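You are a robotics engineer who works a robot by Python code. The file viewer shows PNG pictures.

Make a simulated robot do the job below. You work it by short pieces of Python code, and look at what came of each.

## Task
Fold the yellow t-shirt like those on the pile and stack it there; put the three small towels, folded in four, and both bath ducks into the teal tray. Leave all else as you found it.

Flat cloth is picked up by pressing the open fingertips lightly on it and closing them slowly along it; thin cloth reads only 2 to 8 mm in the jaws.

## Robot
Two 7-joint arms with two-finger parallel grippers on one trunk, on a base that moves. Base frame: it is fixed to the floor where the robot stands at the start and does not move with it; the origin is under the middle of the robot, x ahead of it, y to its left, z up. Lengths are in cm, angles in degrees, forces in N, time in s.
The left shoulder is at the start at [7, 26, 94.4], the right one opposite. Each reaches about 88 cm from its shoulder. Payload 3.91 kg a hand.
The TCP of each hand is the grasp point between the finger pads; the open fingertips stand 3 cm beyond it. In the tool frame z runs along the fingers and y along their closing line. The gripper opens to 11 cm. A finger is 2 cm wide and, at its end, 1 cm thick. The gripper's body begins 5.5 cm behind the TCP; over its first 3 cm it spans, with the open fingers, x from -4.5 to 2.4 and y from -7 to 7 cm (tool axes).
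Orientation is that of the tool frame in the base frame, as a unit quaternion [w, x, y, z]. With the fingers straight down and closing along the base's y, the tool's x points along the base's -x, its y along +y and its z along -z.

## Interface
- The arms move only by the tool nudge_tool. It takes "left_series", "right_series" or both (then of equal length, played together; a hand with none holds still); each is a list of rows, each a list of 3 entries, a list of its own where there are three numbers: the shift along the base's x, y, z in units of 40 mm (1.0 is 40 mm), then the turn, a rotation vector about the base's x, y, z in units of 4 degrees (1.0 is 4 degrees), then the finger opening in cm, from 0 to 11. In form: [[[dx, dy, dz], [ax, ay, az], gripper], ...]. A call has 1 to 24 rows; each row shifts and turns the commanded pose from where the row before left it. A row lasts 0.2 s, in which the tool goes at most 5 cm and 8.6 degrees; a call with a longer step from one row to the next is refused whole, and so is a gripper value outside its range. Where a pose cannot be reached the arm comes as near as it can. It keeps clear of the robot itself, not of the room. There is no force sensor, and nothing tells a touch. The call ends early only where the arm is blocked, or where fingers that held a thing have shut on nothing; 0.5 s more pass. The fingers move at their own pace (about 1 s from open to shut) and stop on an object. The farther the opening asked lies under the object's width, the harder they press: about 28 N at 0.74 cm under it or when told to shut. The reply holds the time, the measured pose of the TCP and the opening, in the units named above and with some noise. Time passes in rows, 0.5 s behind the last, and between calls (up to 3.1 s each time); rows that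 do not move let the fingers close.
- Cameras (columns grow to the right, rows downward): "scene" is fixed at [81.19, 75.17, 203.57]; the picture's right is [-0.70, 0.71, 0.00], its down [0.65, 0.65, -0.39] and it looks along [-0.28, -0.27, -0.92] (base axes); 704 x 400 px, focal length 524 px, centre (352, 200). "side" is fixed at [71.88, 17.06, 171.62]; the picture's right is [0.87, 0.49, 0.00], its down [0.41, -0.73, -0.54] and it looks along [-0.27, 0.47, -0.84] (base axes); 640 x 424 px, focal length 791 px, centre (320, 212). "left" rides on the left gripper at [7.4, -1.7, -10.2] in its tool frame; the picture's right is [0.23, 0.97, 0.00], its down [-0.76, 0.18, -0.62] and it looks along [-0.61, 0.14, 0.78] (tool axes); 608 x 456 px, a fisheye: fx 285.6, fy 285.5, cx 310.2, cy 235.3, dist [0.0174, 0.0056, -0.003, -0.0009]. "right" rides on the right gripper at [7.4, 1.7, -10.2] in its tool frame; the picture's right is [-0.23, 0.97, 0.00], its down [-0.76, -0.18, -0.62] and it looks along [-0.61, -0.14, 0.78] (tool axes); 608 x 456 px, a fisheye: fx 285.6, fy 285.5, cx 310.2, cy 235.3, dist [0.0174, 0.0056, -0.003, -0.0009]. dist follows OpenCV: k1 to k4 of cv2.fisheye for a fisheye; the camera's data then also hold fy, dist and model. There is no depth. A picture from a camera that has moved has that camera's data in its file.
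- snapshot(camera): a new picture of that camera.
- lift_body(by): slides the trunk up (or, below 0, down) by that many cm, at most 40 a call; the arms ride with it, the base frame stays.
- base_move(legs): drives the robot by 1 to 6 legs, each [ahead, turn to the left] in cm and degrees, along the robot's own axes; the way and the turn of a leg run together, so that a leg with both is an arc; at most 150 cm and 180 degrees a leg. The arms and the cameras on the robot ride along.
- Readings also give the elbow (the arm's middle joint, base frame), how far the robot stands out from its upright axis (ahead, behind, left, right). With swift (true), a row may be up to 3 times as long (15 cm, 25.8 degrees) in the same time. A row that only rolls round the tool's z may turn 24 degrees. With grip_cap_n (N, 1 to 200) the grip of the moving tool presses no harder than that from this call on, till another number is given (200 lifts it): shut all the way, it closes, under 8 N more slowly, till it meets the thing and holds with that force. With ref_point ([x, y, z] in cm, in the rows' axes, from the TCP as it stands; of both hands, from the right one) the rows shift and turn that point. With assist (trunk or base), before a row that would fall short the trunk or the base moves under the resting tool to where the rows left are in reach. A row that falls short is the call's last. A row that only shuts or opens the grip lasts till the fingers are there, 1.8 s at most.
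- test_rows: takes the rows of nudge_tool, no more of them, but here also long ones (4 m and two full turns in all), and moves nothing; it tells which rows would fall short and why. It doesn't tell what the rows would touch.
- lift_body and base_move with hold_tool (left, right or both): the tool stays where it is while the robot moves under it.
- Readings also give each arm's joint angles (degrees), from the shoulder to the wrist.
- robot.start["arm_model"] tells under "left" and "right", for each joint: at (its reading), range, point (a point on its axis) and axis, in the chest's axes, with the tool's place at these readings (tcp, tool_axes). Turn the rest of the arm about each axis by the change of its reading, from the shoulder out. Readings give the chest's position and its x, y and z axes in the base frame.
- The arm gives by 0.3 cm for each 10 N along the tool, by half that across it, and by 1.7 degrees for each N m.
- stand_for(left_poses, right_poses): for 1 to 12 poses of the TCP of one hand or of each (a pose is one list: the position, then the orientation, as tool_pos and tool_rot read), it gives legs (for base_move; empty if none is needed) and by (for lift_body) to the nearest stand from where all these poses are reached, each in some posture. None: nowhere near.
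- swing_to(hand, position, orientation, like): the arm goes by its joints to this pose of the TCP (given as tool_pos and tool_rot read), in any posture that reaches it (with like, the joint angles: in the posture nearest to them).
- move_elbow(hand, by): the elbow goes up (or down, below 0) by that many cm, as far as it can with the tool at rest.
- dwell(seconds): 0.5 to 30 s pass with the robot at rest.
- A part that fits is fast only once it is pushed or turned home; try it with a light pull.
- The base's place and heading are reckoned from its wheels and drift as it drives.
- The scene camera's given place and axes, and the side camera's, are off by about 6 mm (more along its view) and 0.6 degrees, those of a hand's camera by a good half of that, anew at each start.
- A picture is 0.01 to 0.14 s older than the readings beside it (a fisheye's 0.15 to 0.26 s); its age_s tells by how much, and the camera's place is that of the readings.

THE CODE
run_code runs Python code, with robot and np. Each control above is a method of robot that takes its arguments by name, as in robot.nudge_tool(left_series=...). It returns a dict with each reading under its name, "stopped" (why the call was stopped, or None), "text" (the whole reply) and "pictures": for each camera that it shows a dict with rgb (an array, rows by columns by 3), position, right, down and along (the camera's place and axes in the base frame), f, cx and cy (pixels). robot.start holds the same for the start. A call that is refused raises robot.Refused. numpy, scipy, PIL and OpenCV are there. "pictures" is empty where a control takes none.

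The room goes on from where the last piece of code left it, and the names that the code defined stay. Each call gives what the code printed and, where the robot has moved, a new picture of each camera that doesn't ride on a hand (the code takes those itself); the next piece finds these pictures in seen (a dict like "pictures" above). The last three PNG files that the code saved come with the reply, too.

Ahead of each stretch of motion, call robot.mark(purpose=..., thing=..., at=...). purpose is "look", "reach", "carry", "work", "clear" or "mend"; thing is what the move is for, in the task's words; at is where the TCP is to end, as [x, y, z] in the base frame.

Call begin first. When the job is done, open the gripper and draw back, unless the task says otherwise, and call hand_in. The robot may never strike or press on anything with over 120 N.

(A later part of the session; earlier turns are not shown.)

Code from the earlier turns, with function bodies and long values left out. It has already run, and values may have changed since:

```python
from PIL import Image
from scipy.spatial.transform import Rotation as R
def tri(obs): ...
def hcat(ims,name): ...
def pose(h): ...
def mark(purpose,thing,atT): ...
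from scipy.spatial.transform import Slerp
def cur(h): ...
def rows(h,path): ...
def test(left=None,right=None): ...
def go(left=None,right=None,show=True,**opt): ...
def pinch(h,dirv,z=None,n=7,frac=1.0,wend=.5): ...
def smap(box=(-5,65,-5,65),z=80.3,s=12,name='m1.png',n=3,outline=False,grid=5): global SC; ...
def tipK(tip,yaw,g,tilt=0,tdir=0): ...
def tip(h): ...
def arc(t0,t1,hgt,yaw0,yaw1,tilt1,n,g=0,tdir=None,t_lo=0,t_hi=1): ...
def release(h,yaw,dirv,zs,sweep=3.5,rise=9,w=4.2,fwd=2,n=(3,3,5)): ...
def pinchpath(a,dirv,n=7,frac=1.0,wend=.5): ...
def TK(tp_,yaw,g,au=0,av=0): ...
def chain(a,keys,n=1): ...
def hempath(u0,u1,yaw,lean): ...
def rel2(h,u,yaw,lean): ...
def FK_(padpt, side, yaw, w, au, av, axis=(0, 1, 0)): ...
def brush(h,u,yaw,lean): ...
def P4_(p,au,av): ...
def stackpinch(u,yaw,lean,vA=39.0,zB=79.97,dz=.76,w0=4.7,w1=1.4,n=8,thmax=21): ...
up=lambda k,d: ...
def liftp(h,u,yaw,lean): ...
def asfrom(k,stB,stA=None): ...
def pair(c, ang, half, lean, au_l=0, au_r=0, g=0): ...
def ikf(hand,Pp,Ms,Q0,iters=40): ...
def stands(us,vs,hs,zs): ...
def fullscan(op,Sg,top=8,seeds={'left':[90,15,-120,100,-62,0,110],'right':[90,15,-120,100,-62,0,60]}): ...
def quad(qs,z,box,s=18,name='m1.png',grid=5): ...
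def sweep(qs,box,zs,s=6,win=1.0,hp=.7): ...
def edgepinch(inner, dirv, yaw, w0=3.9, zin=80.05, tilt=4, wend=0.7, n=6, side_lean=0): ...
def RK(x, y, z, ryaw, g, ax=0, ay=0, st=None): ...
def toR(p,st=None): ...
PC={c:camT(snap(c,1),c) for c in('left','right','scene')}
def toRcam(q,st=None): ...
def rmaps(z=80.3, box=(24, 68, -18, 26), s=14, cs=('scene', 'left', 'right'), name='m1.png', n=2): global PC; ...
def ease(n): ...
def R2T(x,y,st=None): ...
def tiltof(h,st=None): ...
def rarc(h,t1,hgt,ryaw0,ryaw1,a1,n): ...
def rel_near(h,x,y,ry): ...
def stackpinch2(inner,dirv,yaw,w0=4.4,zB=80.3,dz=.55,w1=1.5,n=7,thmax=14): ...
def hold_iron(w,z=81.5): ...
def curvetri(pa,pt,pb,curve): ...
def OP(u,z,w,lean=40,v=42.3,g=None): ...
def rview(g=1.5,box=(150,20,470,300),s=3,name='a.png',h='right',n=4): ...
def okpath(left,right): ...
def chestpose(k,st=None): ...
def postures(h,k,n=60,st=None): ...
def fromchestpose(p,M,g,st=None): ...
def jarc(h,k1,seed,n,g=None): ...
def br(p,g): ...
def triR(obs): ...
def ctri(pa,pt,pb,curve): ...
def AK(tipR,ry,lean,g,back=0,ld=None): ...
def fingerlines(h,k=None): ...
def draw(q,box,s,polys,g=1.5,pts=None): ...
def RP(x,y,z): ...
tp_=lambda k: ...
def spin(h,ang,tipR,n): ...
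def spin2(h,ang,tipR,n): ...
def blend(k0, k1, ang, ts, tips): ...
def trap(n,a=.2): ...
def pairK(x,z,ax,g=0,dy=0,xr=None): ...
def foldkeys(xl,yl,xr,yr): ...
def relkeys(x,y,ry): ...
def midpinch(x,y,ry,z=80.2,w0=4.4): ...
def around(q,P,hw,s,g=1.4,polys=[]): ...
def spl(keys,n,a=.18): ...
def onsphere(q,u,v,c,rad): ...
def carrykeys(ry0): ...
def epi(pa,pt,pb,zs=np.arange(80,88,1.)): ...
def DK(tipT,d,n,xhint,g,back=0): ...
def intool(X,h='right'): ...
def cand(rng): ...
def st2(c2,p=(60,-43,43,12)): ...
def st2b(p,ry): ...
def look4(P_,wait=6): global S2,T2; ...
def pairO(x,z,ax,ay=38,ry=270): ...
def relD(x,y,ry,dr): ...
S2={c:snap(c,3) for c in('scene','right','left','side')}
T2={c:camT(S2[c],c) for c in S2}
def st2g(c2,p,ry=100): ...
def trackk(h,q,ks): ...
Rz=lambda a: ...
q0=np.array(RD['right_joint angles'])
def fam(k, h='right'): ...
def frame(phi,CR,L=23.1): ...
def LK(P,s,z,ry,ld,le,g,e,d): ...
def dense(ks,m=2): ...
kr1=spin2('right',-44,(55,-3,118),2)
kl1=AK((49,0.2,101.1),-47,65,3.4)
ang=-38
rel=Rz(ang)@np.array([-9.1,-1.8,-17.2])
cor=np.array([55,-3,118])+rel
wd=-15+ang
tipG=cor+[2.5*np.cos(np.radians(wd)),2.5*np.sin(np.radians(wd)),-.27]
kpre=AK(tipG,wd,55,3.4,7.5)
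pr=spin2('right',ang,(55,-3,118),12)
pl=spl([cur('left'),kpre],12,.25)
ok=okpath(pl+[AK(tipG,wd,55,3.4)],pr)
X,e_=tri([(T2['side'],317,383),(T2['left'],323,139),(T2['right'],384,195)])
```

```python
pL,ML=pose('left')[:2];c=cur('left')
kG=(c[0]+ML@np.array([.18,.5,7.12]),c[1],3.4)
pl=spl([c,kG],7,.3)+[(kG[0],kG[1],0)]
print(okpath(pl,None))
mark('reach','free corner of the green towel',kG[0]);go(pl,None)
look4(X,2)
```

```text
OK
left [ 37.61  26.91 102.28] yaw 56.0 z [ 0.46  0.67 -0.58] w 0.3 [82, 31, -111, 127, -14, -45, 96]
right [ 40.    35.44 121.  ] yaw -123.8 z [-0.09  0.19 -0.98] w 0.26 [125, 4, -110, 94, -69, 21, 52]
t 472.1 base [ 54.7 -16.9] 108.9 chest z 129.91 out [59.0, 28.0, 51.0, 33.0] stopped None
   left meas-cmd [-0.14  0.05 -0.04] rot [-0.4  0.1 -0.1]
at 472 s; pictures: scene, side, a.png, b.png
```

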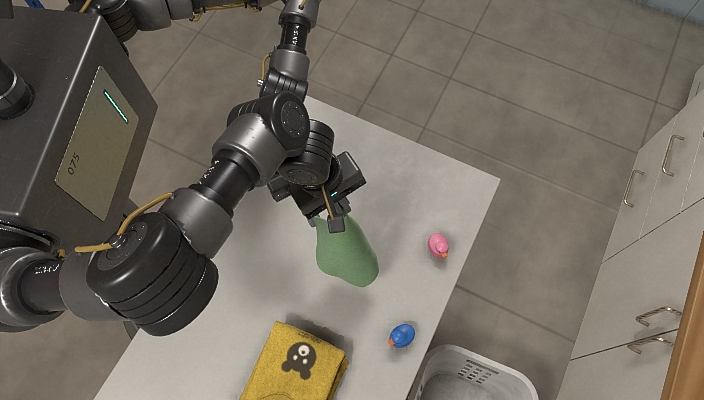

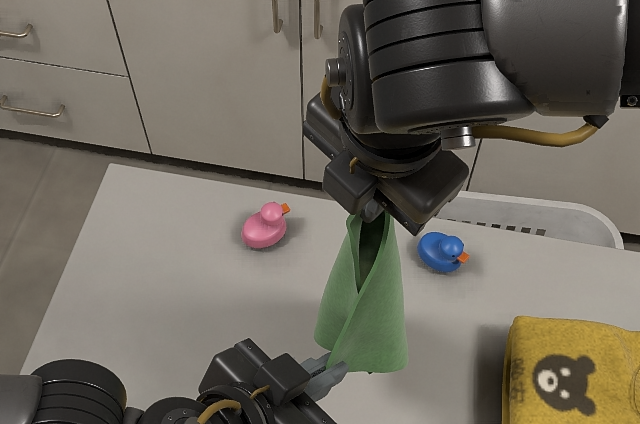

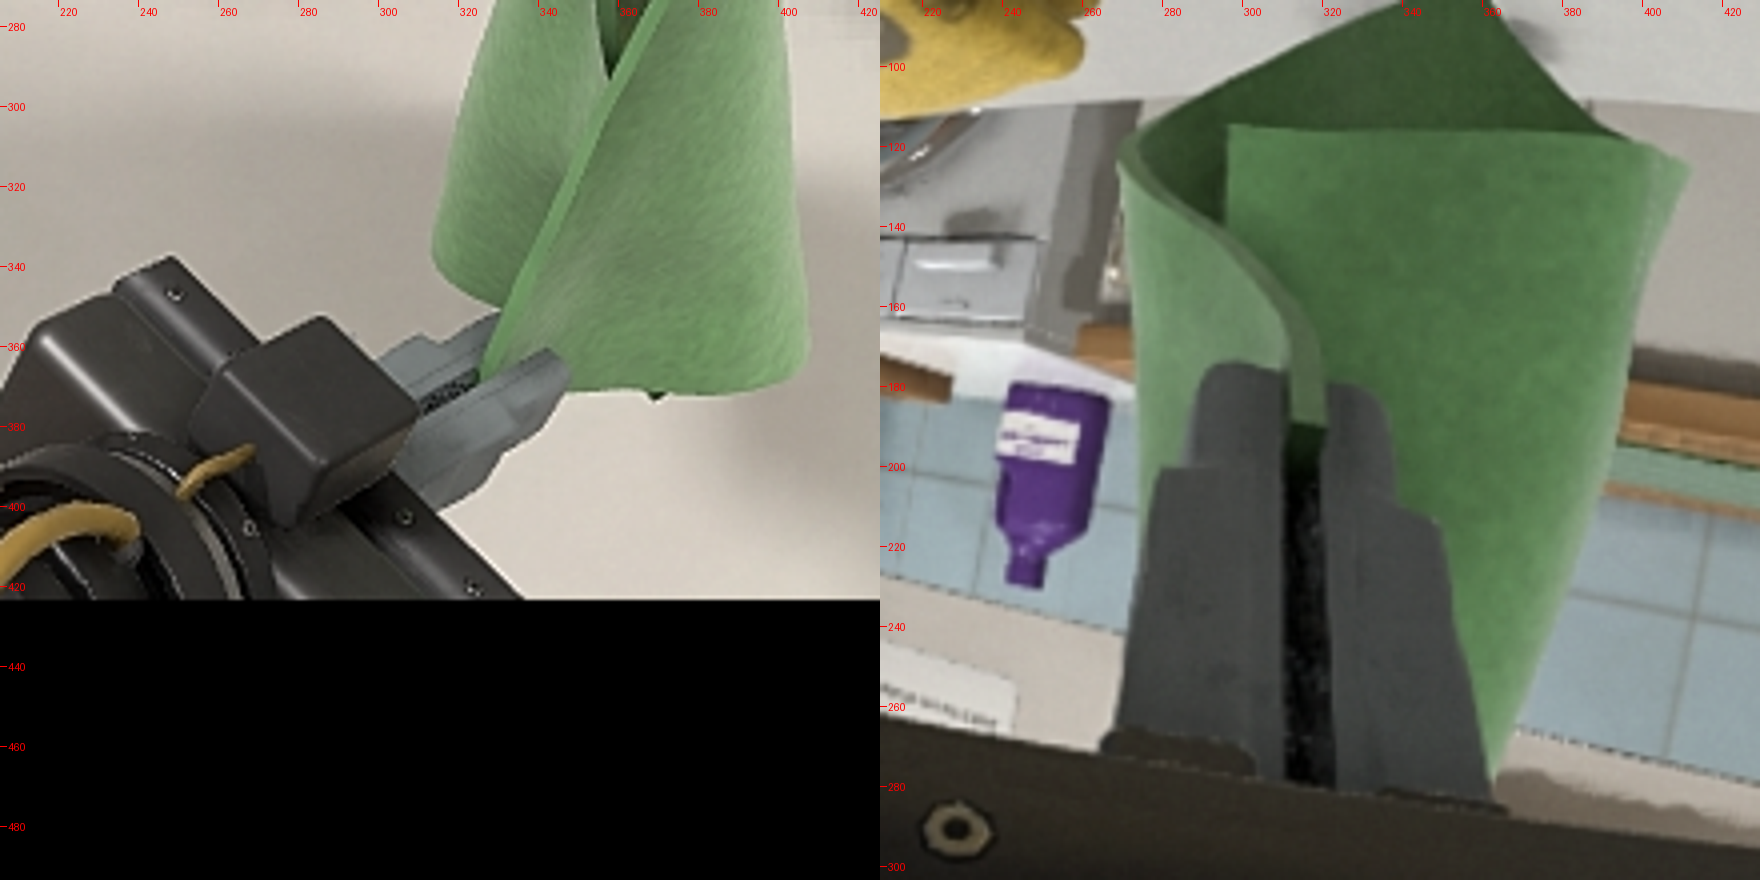

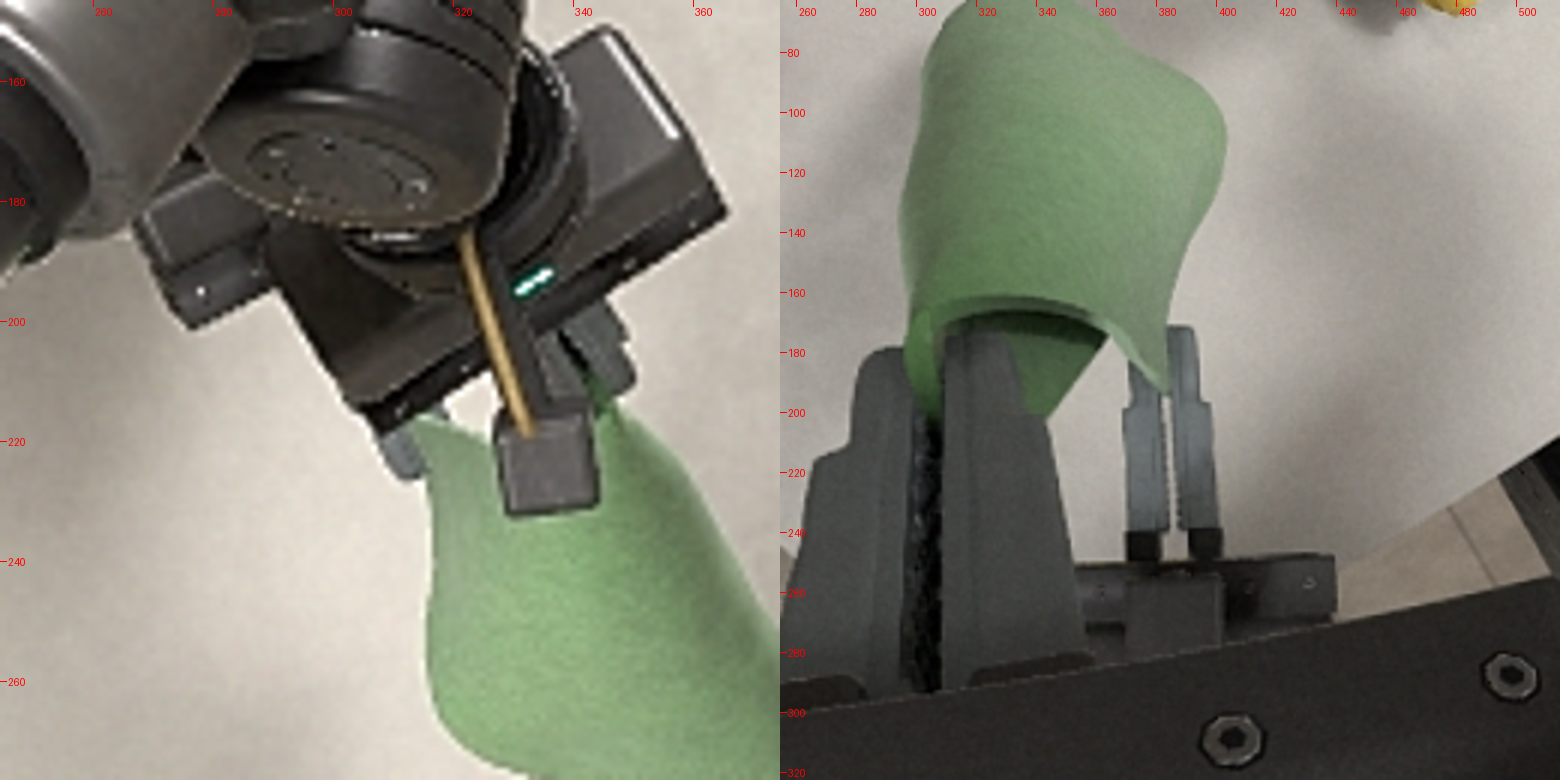

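```python
phi=123;e=np.array([np.cos(np.radians(phi)),np.sin(np.radians(phi))]);d=np.array([e[1],-e[0]])
PL=np.array([34.7,11.0]);LEN=21.9
def pair(s,z,ld,le,ry,g=0,sl=None,LEN_=None):
    kl=LK(PL,s if sl is None else sl,z,phi-180,ld,0,g,e,d)
    kr=LK(PL-(LEN_ or LEN)*e,s,z,ry,ld,le,g,e,d);kr=(kr[0]-kr[1][:,0]*[1,1,0],kr[1],g)
    return kl,kr
kl1,kr1=pair(-3.5,107,0,0,26)
cl,cr=cur('left'),cur('right');a0,b0,a1,b1=tp_(cl),tp_(cr),tp_(kl1),tp_(kr1)
ts=trap(24,.12);v0=b0-a0;v1=b1-a1;n0,n1=np.linalg.norm(v0),np.linalg.norm(v1);om=np.arccos(v0@v1/n0/n1)
TL=[];TR=[]
for t in ts:
    u=(np.sin((1-t)*om)*v0/n0+np.sin(t*om)*v1/n1)/np.sin(om);L_=n0+(n1-n0)*t**2
    m=(a0+b0)/2*(1-t)+(a1+b1)/2*t+[0,0,1.5*np.sin(np.pi*t)];TL.append(m-u*L_/2);TR.append(m+u*L_/2)
pl=blend(cl,kl1,-4,ts,TL);pr=blend(cr,kr1,-102,ts,TR)
print(n0,n1);print(np.array([np.r_[toR(a),toR(b)] for a,b in zip(TL,TR)])[2::3].round(1))
test(pl,pr)
prof=[(1.2,101.8,-6,0,15),(7,96,-10,0,5),(13.5,90.3,-8,0,0),(16.5,88.5,-4,0,-6),(12.3,89,6,4,-6),(6.5,86.6,15,8,-10),(2.3,81.4,25,10,-15)]
P2=[pair(*p) for p in prof]
test(pl[2::3]+[p[0] for p in P2],pr[2::3]+[p[1] for p in P2])
print([toR(tp_(p[1])).round(1).tolist() for p in P2])
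```

```text
18.83086131691962 22.044225485172873
[[ 46.8   0.7 101.1  54.3  -3.6 117.9]
 [ 44.2   2.2 102.1  53.2  -4.7 117.4]
 [ 41.7   3.7 103.1  51.9  -5.6 116.5]
 [ 39.3   5.1 104.1  50.6  -6.5 115.2]
 [ 37.    6.4 104.9  49.1  -7.3 113.4]
 [ 34.9   7.5 105.7  47.5  -8.  111.2]
 [ 32.9   8.6 106.5  45.7  -8.6 108.6]
 [ 31.8   9.1 107.   44.6  -8.8 107. ]]
left_series 24 max step 1.0 cm 2.6 deg
right_series 24 max step 1.1 cm 4.8 deg
every row is in reach
left_series 15 max step 8.6 cm 10.0 deg
right_series 15 max step 8.5 cm 14.3 deg
every row is in reach
[[48.6, -6.5, 101.8], [53.5, -3.5, 96.0], [58.9, -0.0, 90.3], [61.5, 1.5, 88.5], [57.9, -0.8, 89.0], [53.1, -4.0, 86.6], [49.5, -6.4, 81.4]]
at 472 s; pictures: scene, side
```

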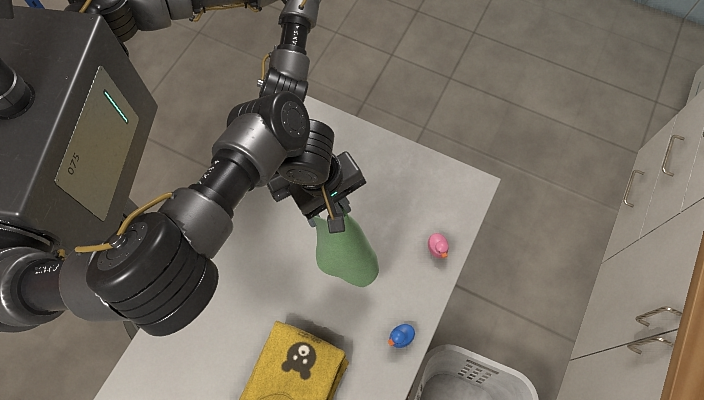

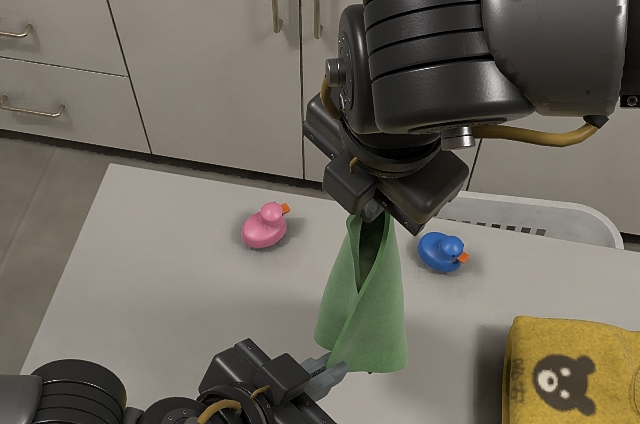

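```python
mark('work','green towel: spread between both hands',kr1[0]);go(pl,pr)
look4(RP(38,0,98),14)
hcat([Image.fromarray(S2['left']['rgb']).resize((912,684)),Image.fromarray(S2['right']['rgb']).resize((912,684))],'a.png')
```

```text
left [ 35.81  10.31 109.97] yaw 51.8 z [ 0.  0. -1.] w 0.26 [126, 5, -115, 141, -50, 8, 163]
right [ 48.46  28.02 110.13] yaw 135.0 z [-0.01 -0.01 -1.  ] w 0.3 [115, 12, -110, 116, -66, 16, 166]
t 477.7 base [ 54.7 -16.9] 108.9 chest z 129.87 out [49.0, 28.0, 35.0, 38.0] stopped None
   left meas-cmd [ 0.06  0.13 -0.03] rot [ 0.  -0.1 -0.1]
   right meas-cmd [-0.09 -0.11  0.13] rot [-0.6  0.4  0.1]
at 478 s; pictures: scene, side, b.png, a.png
```

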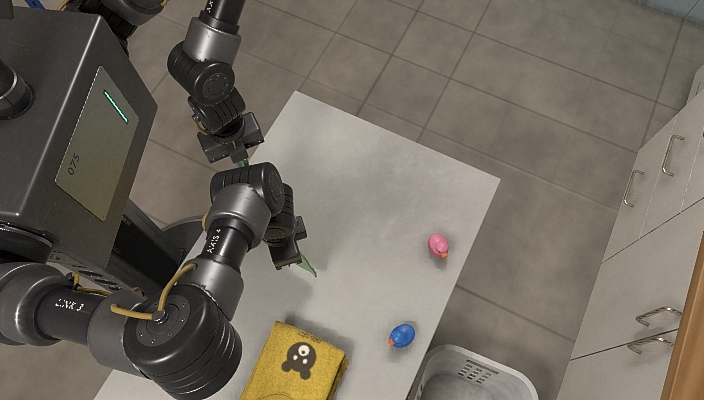

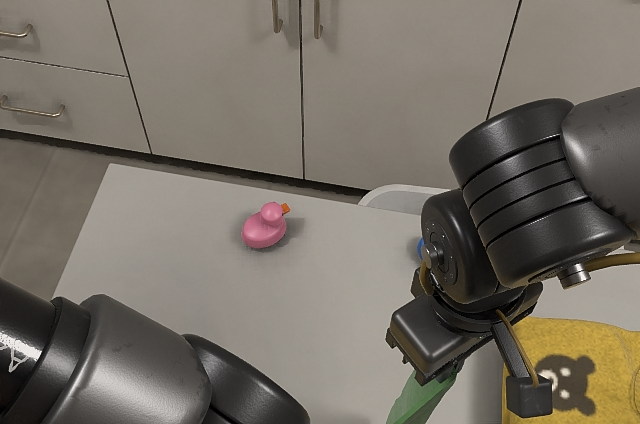

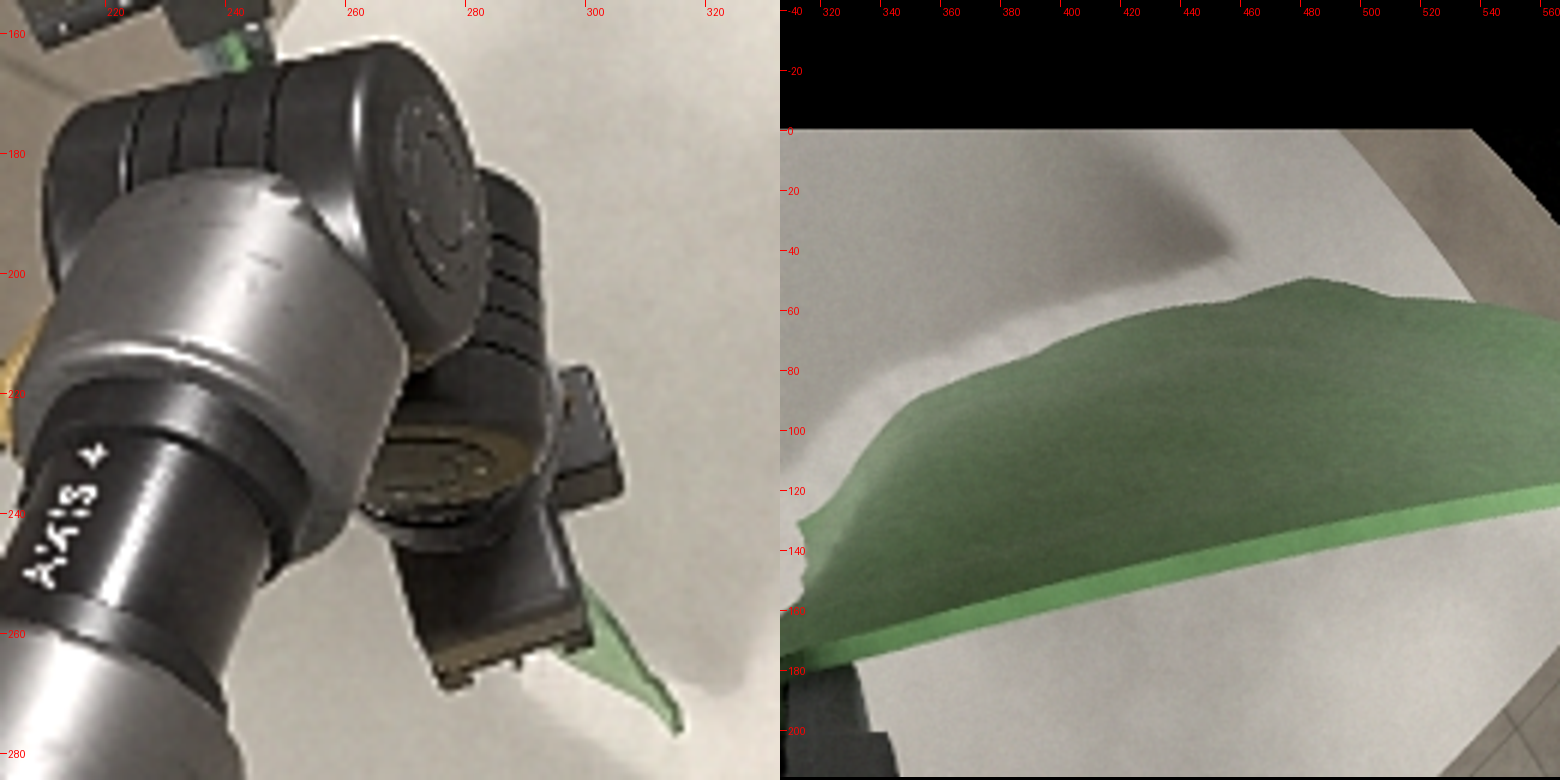

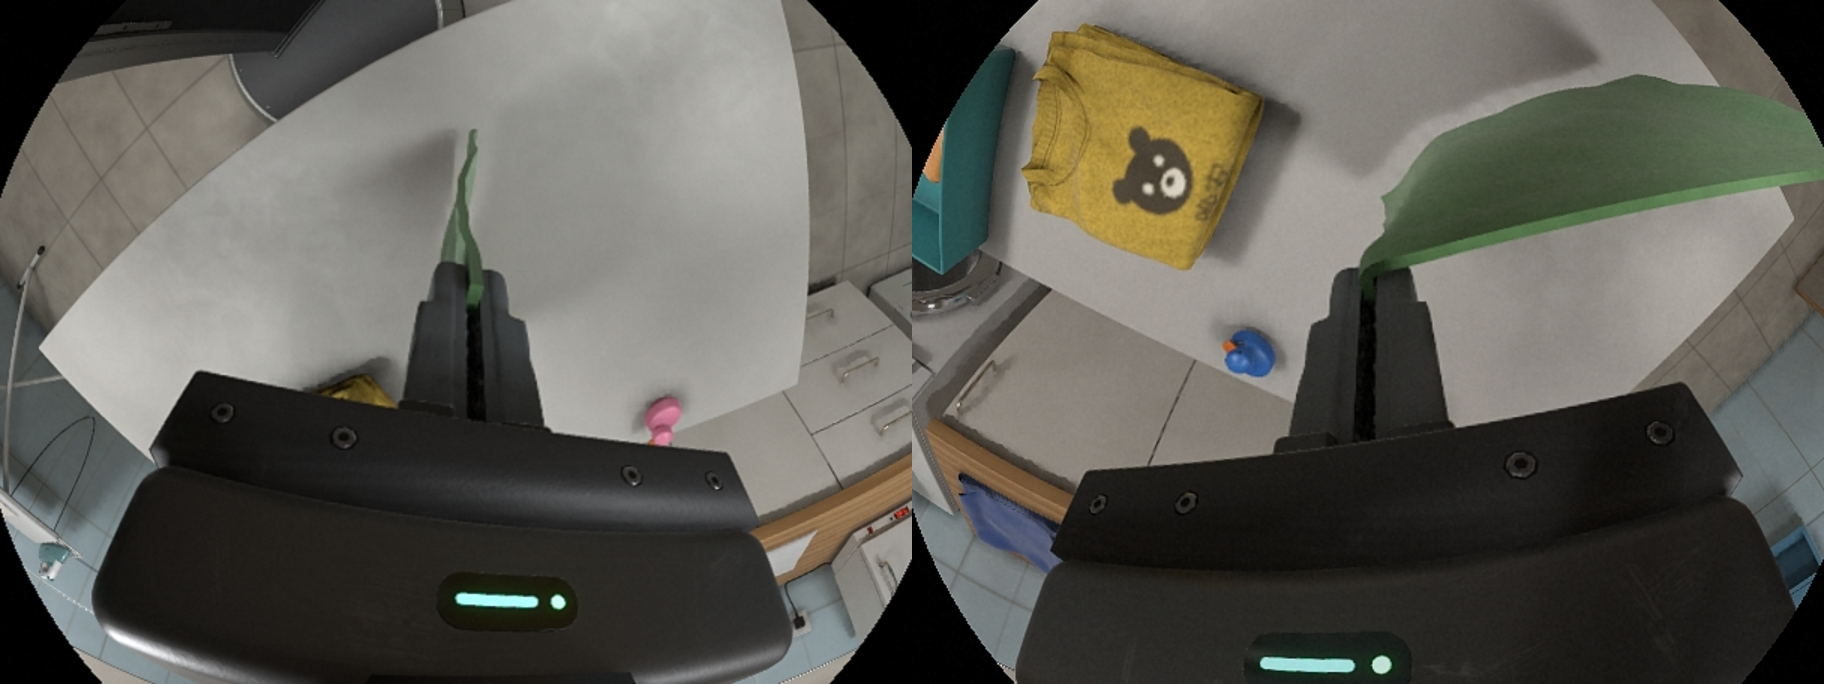

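```python
look4(RP(38,0,98),6)
def sd(X):
    p=toR(X);return np.array([(p[:2]-PL)@d,(p[:2]-PL)@e,p[2]]).round(1)
A_,ea=tri([(T2['left'],315,87),(T2['right'],483,50)]);B_,eb=tri([(T2['scene'],315,277),(T2['right'],312,131)])
print(sd(A_),ea,sd(B_),eb,np.linalg.norm(A_-B_));print(sd(tip('left')),sd(tip('right')))
hcat([around(T2['left'],A_,60,6),around(T2['right'],A_,60,6)],'a.png');hcat([around(T2['scene'],B_,40,9),around(T2['right'],B_,60,6)],'b.png')
```

```text
[-3.2  1.9 84.2] [0.12, 0.12] [  1.5 -22.9  84. ] [0.11, 0.11] 25.310098774994927
[ -3.5  -0.  107. ] [ -2.5 -22.  107. ]
at 478 s; pictures: a.png, b.png
```

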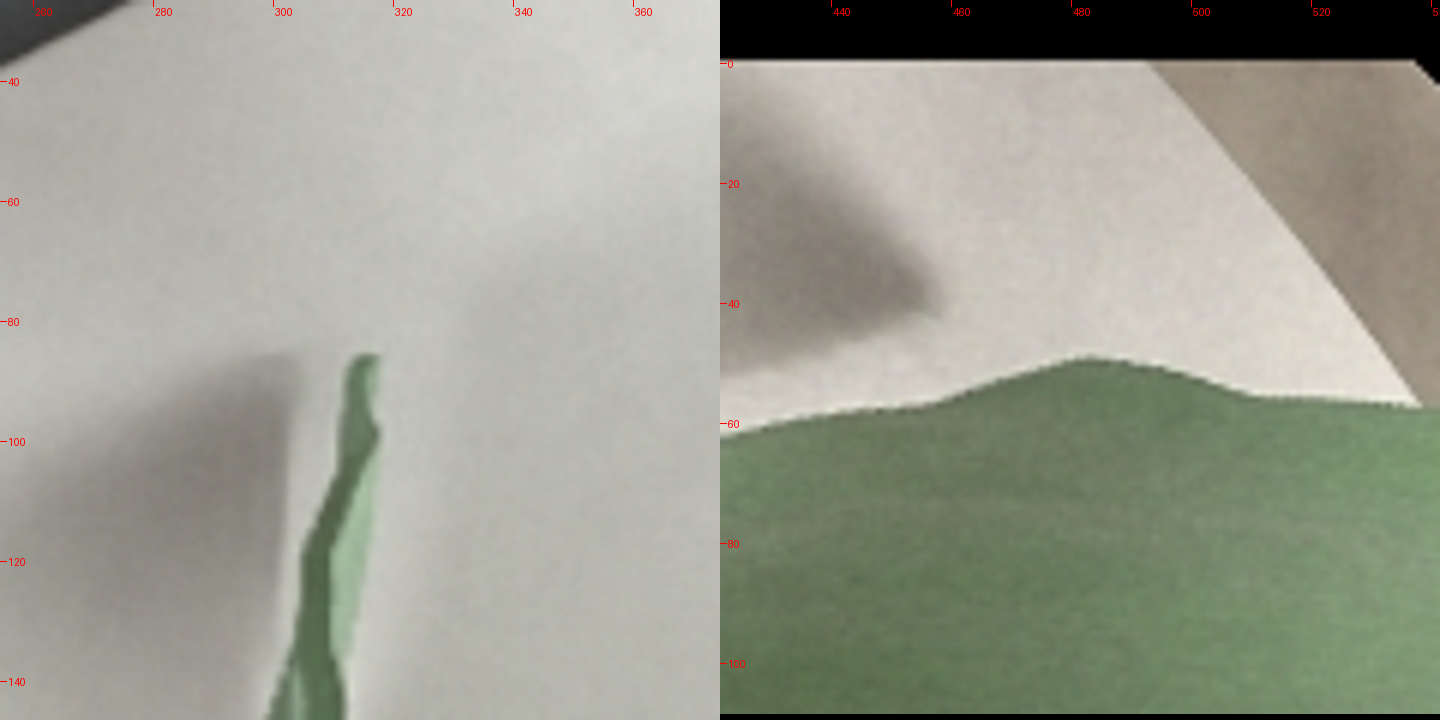

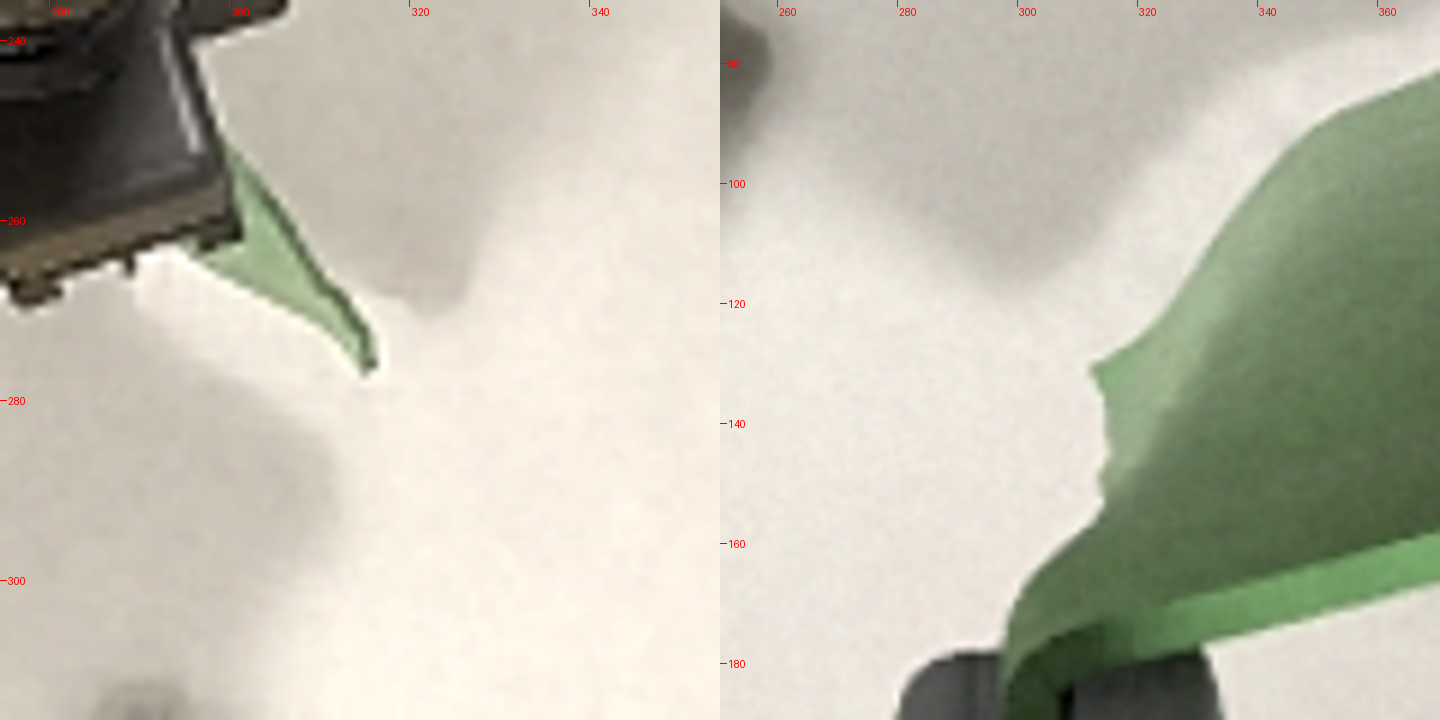

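```python
prof=[(-2.8,103.7,-2,0,23),(-.5,102.3,-5,0,18),(4,101.6,-9,0,13),(8,100.2,-12,0,8),(11.5,96,-11,0,3),(15,91.3,-7,0,-1),(18,88.8,-1,0,-5)]
P2=[pair(*p,LEN_=21.9) for p in prof]
def spl2(kl,kr,n,a=.15):
    # both hands on one time base
    from scipy.interpolate import PchipInterpolator as PI
    dd=np.maximum(*[np.maximum(np.linalg.norm(np.diff([tp_(k) for k in ks],axis=0),axis=1),.4*np.degrees((R.from_matrix([k[1] for k in ks[1:]])*R.from_matrix([k[1] for k in ks[:-1]]).inv()).magnitude())) for ks in(kl,kr)])+1e-3
    s=np.r_[0,np.cumsum(dd)];s/=s[-1];ts=trap(n,a);out=[]
    for ks in(kl,kr):
        Ms=Slerp(s,R.from_matrix([k[1] for k in ks]))(ts).as_matrix();Ps=PI(s,np.array([tp_(k) for k in ks]))(ts);g=np.interp(ts,s,[k[2] for k in ks])
        out.append([(p-3*M[:,2],M,w) for p,M,w in zip(Ps,Ms,g)])
    return out
pl,pr=spl2([cur('left')]+[p[0] for p in P2],[cur('right')]+[p[1] for p in P2],24)
test(pl,pr)
P3=[pair(*p) for p in[(14,89,6,4,-6),(8.5,86.6,15,8,-10),(4.3,81.4,25,10,-15)]]
print(okpath(pl[2::3]+[p[0] for p in P3],pr[2::3]+[p[1] for p in P3]))
```

```text
left_series 24 max step 1.6 cm 2.2 deg
right_series 24 max step 1.6 cm 3.1 deg
every row is in reach
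OK
at 478 s; pictures: scene, side
```

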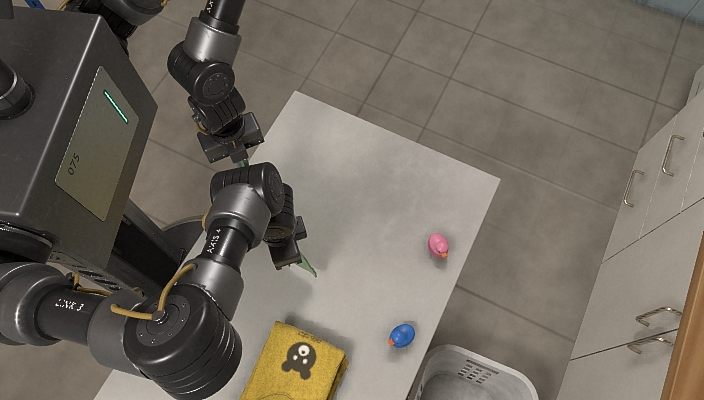

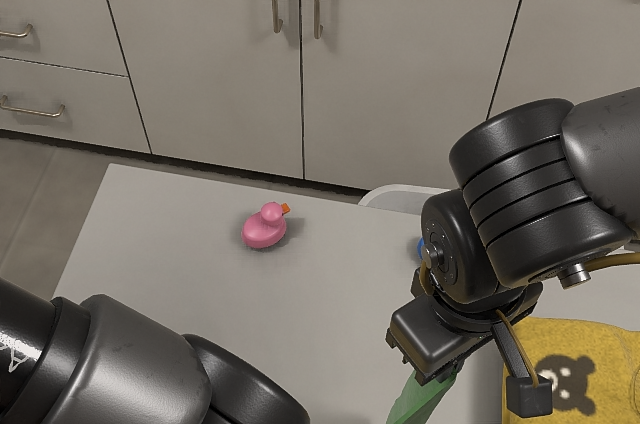

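```python
mark('work','green towel: first fold',pr[-1][0]);go(pl,pr)
rmaps(80.3,(26,70,-18,26),14,('scene','left','right','side'))
```

```text
left [18.83 23.54 91.85] yaw 51.5 z [ 0.02 -0.02 -1.  ] w 0.26 [95, 24, -125, 101, -56, 0, 108]
right [32.08 41.41 91.87] yaw 103.5 z [ 0.01 -0.02 -1.  ] w 0.3 [87, -24, -146, 32, -51, 43, 167]
t 483.6 base [ 54.7 -16.9] 108.9 chest z 129.92 out [68.0, 28.0, 47.0, 34.0] stopped None
   left meas-cmd [0.04 0.07 0.05] rot [-0.3 -0.5 -0.4]
   right meas-cmd [ 0.03 -0.27  0.07] rot [-0.4  0.3 -0.4]
at 484 s; pictures: scene, side
```

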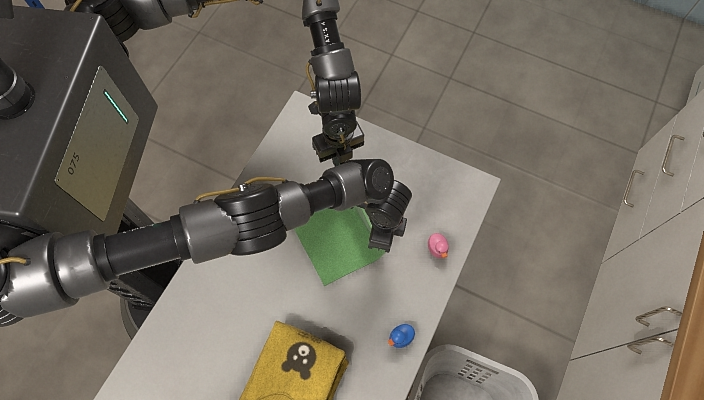

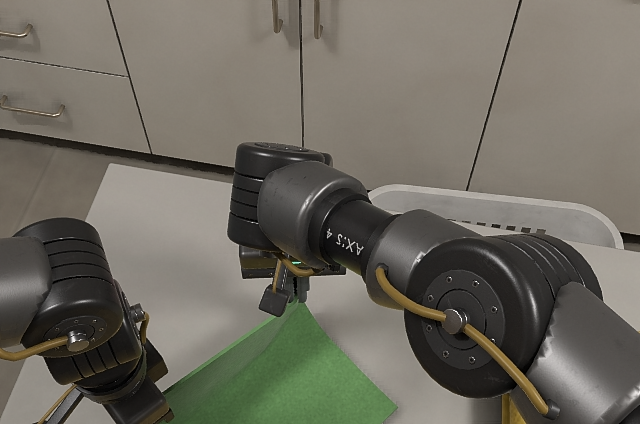

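View /tmp/m1.png

```text
The path /tmp/m1.png does not exist. Please provide a valid path.
```

```python
import os;print(os.getcwd())
rmaps(80.3,(26,70,-18,26),14,('scene','left','right'))
hcat([Image.fromarray(br(PC['left'],1.3)['rgb']).resize((912,684)),Image.fromarray(br(PC['right'],1.3)['rgb']).resize((912,684))],'a.png')
```

```text
/workdir/runs/start0
at 484 s; pictures: m1.png, a.png
```

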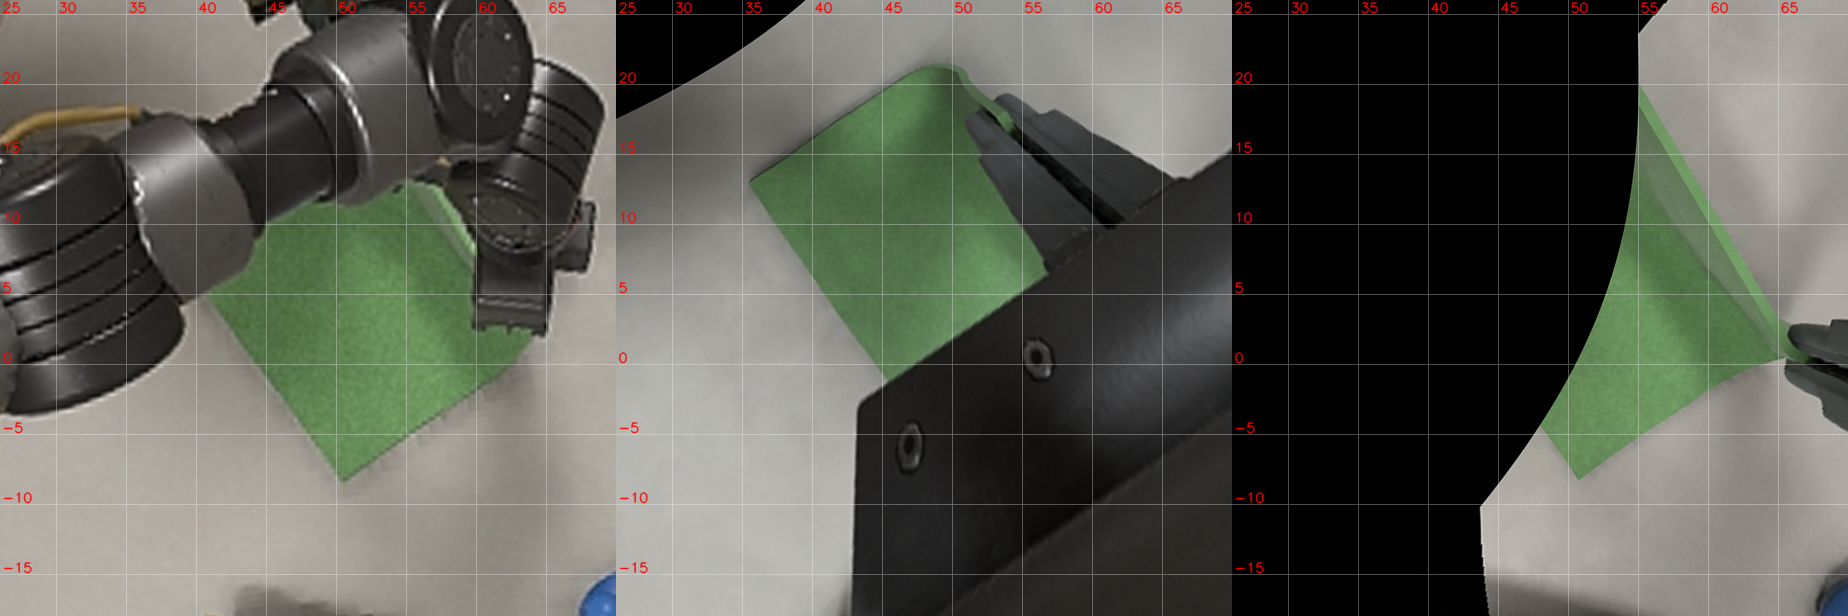

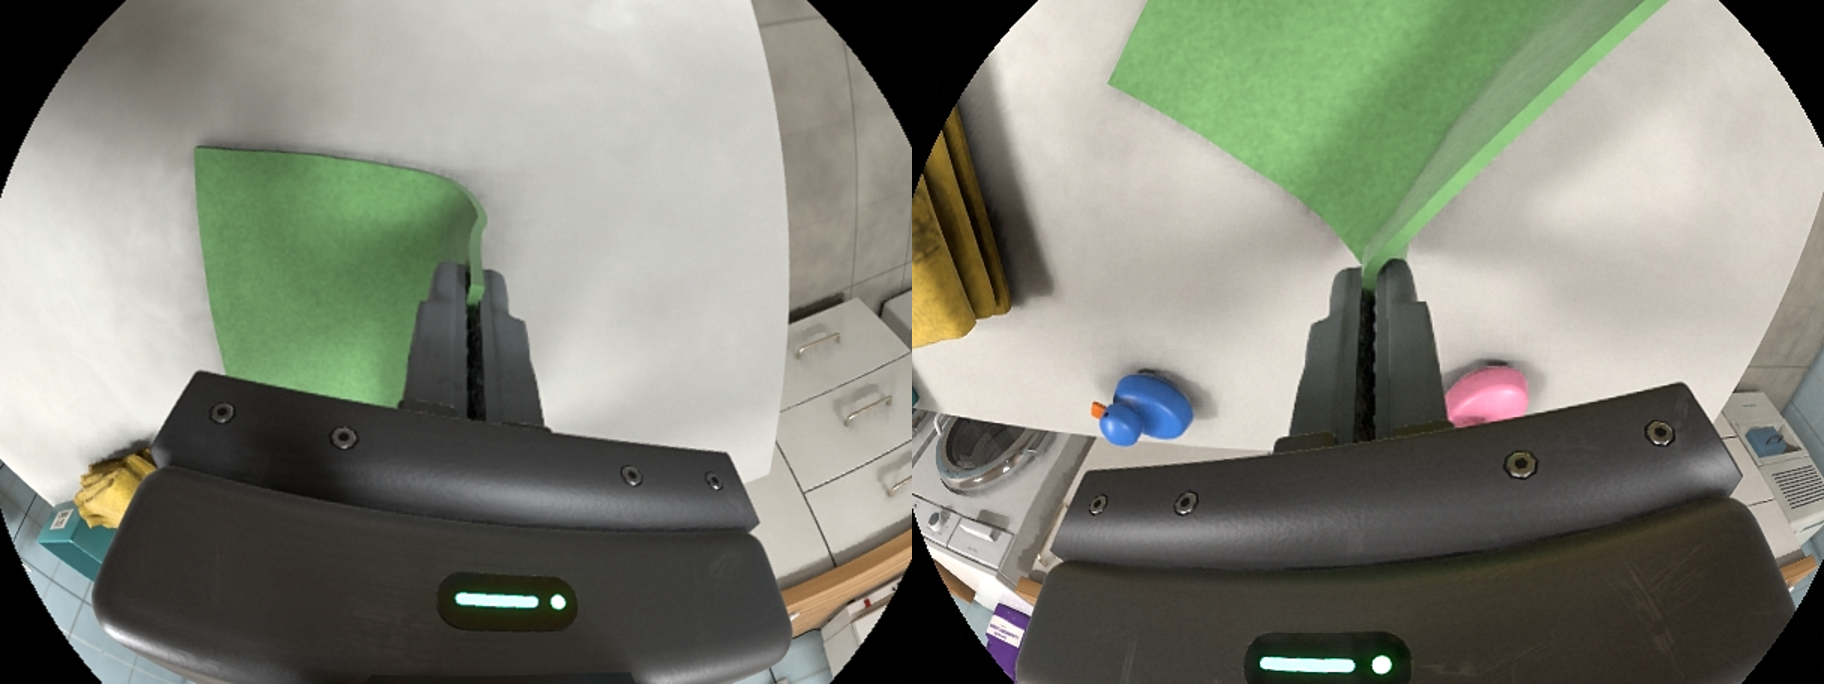

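```python
phi=125;e=np.array([np.cos(np.radians(phi)),np.sin(np.radians(phi))]);d=np.array([e[1],-e[0]])
PL=np.array([35.5,13.0])-1.55*e;LEN=22.2
P3=[pair(*p) for p in[(12.3,89,7,4,-7),(6.5,86.6,16,8,-11),(3.2,83.4,23,10,-14),(2.3,81.45,26,10,-15)]]
pl,pr=spl2([cur('left')]+[p[0] for p in P3],[cur('right')]+[p[1] for p in P3],18,.2)
test(pl,pr)
REL=[pair(2.3-s,z,a,10,-15,w) for s,z,w,a in[(.1,81.65,1.4,25),(.4,81.85,2.2,23),(1.1,82.1,2.4,19),(1.9,82.8,2.4,14),(2.2,84.3,2.4,10)]]
ok=okpath(pl+[p[0] for p in REL],pr+[p[1] for p in REL]);print(ok)
print([ (toR(tp_(a)).round(1),toR(tp_(b)).round(1)) for a,b in P3])
if ok=='OK':
    mark('work','green towel: first fold',pr[-1][0]);go(pl,pr)
    rmaps(80.6,(26,70,-18,26),14,('scene','left','right'))
    hcat([Image.fromarray(br(PC['left'],1.3)['rgb']).resize((912,684)),Image.fromarray(br(PC['right'],1.3)['rgb']).resize((912,684))],'a.png')
```

```text
left_series 18 max step 1.3 cm 2.4 deg
right_series 18 max step 1.3 cm 2.6 deg
every row is in reach
OK
[(array([46.5, 18.8, 89. ]), array([60.2,  0.5, 89. ])), (array([41.7, 15.5, 86.6]), array([55.4, -2.9, 86.6])), (array([39. , 13.6, 83.4]), array([52.7, -4.9, 83.4])), (array([38.3, 13. , 81.4]), array([52. , -5.4, 81.4]))]
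left [30.95 14.32 84.21] yaw 53.6 z [-0.35  0.26 -0.9 ] w 0.26 [81, -10, -135, 115, -80, -34, 168]
right [44.31 33.4  84.21] yaw 91.7 z [-0.45  0.11 -0.88] w 0.3 [66, 25, -100, 96, -41, -26, 161]
t 487.8 base [ 54.7 -16.9] 108.9 chest z 129.86 out [54.0, 28.0, 33.0, 46.0] stopped None
   left meas-cmd [-0.01  0.05  0.06] rot [-0.3 -0.4 -0.4]
   right meas-cmd [ 0.02 -0.22  0.11] rot [-0.5  0.1 -0.1]
at 488 s; pictures: scene, side, m1.png, a.png
```

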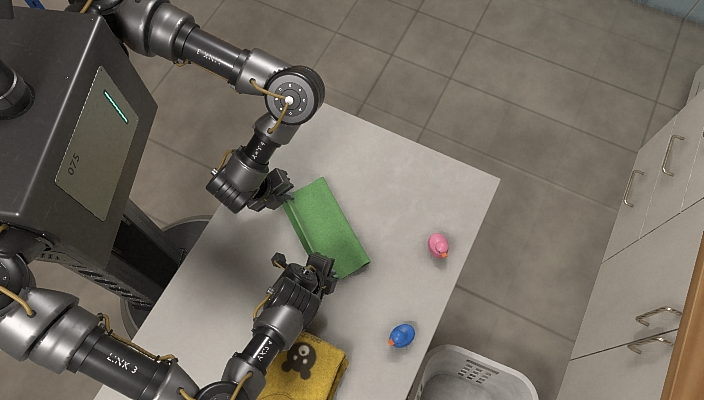

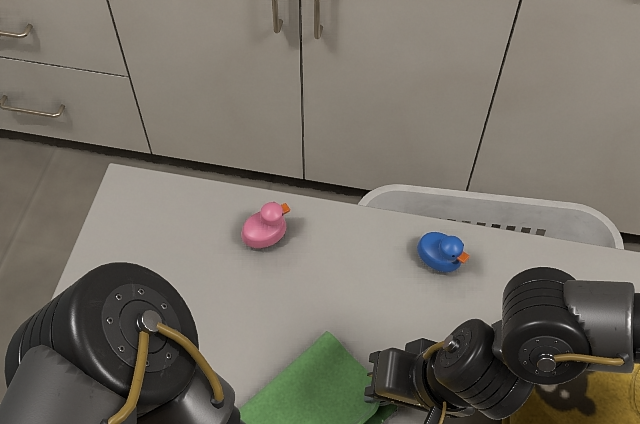

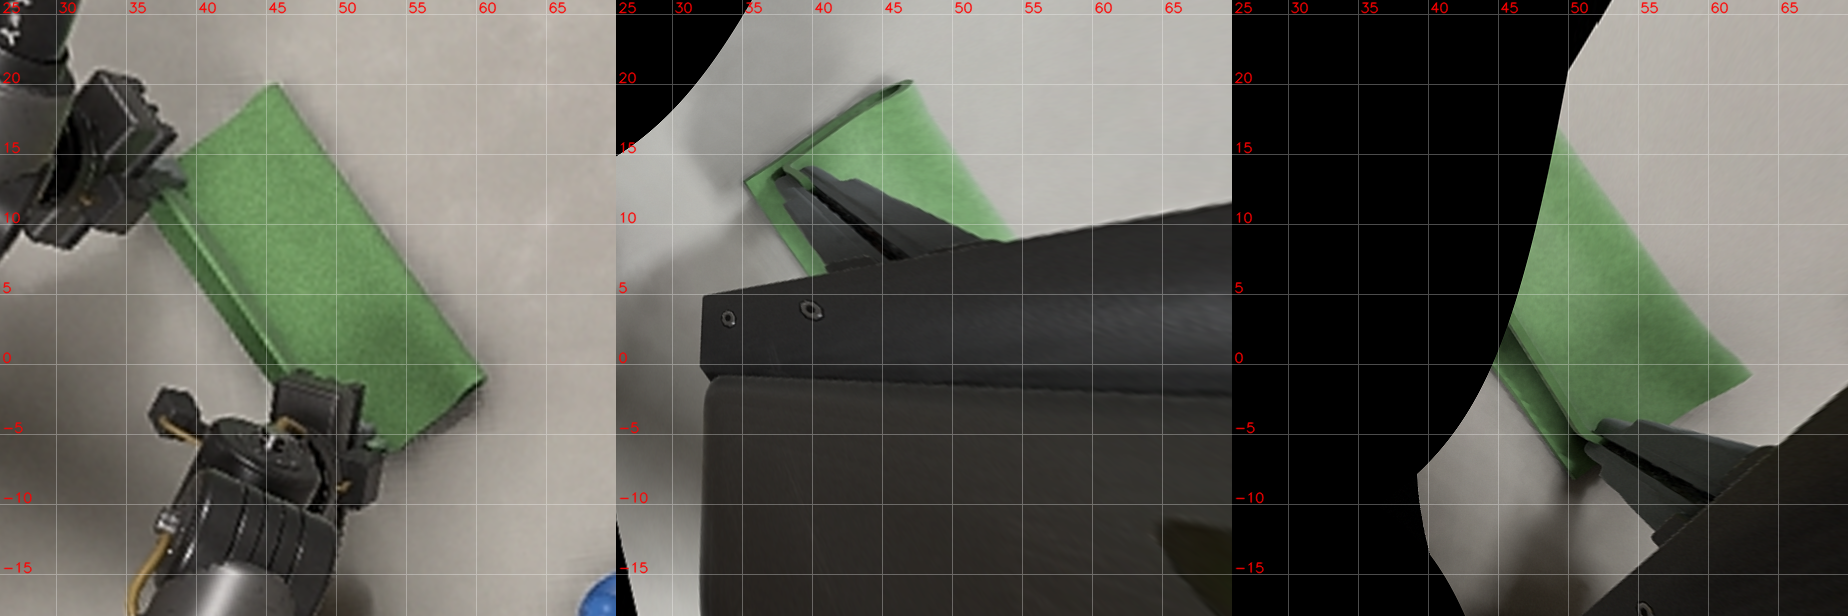

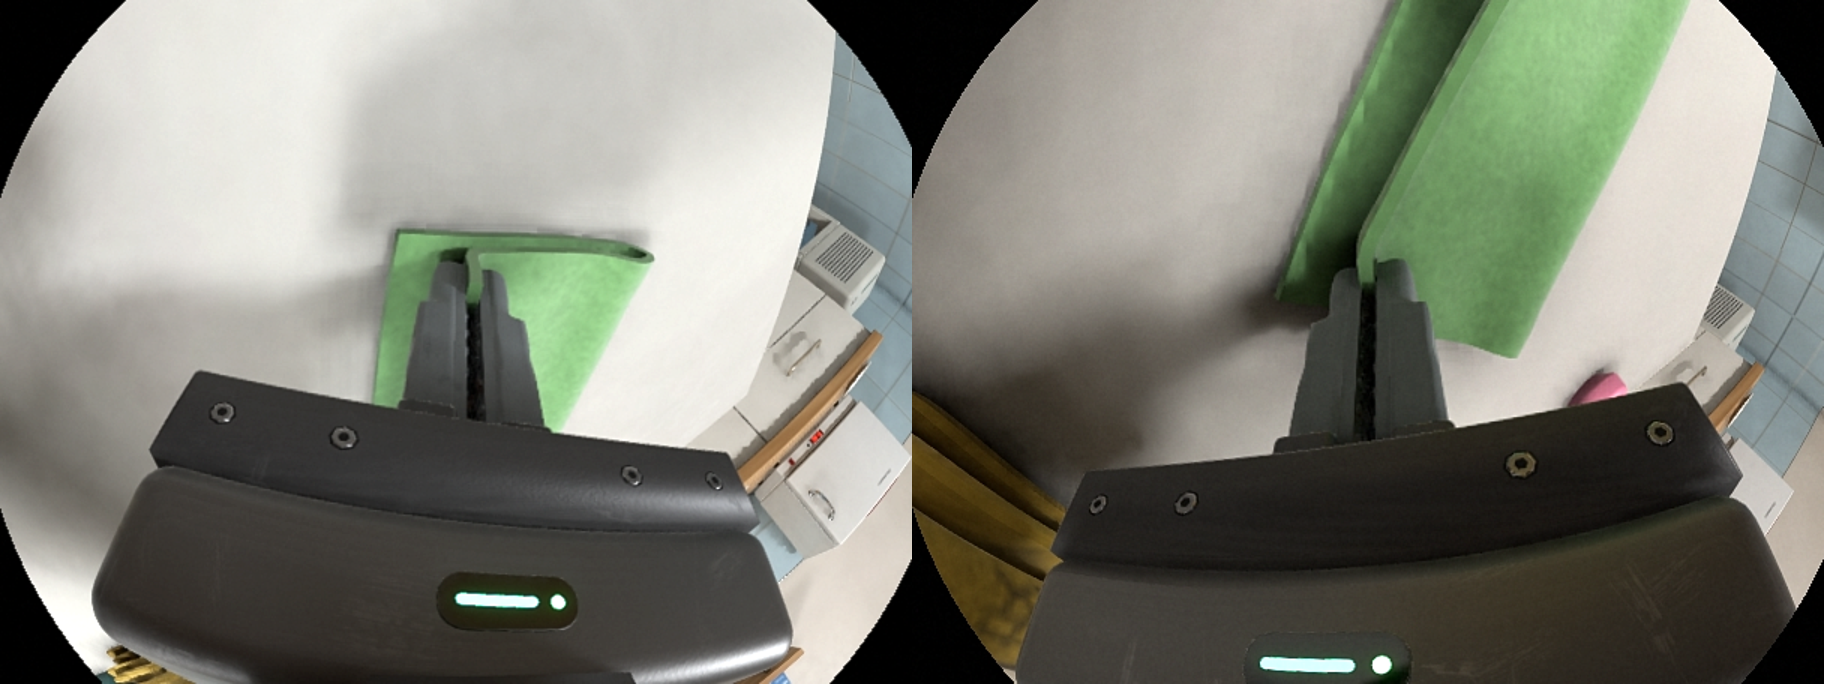

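```python
kpark=RK(44,27,97,-70,3.0,12,-26)
khov=RK(47.6,5.6,88,35,4.4)
pl=[p[0] for p in REL]+spl([REL[-1][0],RK(36.8,14,89,-57,2.6,6,-4),RK(40,21,94.5,-63,2.8,9,-16),kpark],15,.2)
pr=[p[1] for p in REL]+spl([REL[-1][1],RK(49.6,-5.6,87.5,-6,2.8,2,9),RK(48.5,0,89.5,15,3.8,0,4),khov],15,.2)
test(pl,pr)
k0,cl_=midpinch(47.8,5.9,35)
ok=okpath(pl+[pl[-1]],pr+[k0]);print(ok)
if ok=='OK':
    mark('clear','green towel: let go of the first fold',REL[-1][1][0]);go(pl[:5],pr[:5],show=False)
    mark('reach','middle of the folded green towel',khov[0]);go(pl[5:],pr[5:])
    rmaps(80.8,(26,70,-18,26),14,('scene','left','right'))
    hcat([Image.fromarray(br(PC['left'],1.3)['rgb']).resize((912,684)),Image.fromarray(br(PC['right'],1.3)['rgb']).resize((912,684))],'a.png')
```

```text
left_series 20 max step 2.0 cm 5.0 deg
right_series 20 max step 1.5 cm 5.0 deg
every row is in reach
OK
left [13.64 14.93 99.59] yaw 38.3 z [ 0.35  0.33 -0.88] w 2.94 [97, 64, -117, 126, -43, -6, 76]
right [33.95 26.19 91.08] yaw 143.9 z [-0.  0. -1.] w 4.32 [84, -10, -108, 75, -72, -2, 141]
t 492.8 base [ 54.7 -16.9] 108.9 chest z 129.98 out [52.0, 28.0, 66.0, 33.0] stopped None
   left meas-cmd [-0.17 -0.02 -0.04] rot [-0.2 -0.  -0. ]
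   right meas-cmd [ 0.03 -0.1   0.08] rot [0.2 0.  0. ]
at 493 s; pictures: scene, side, m1.png, a.png
```

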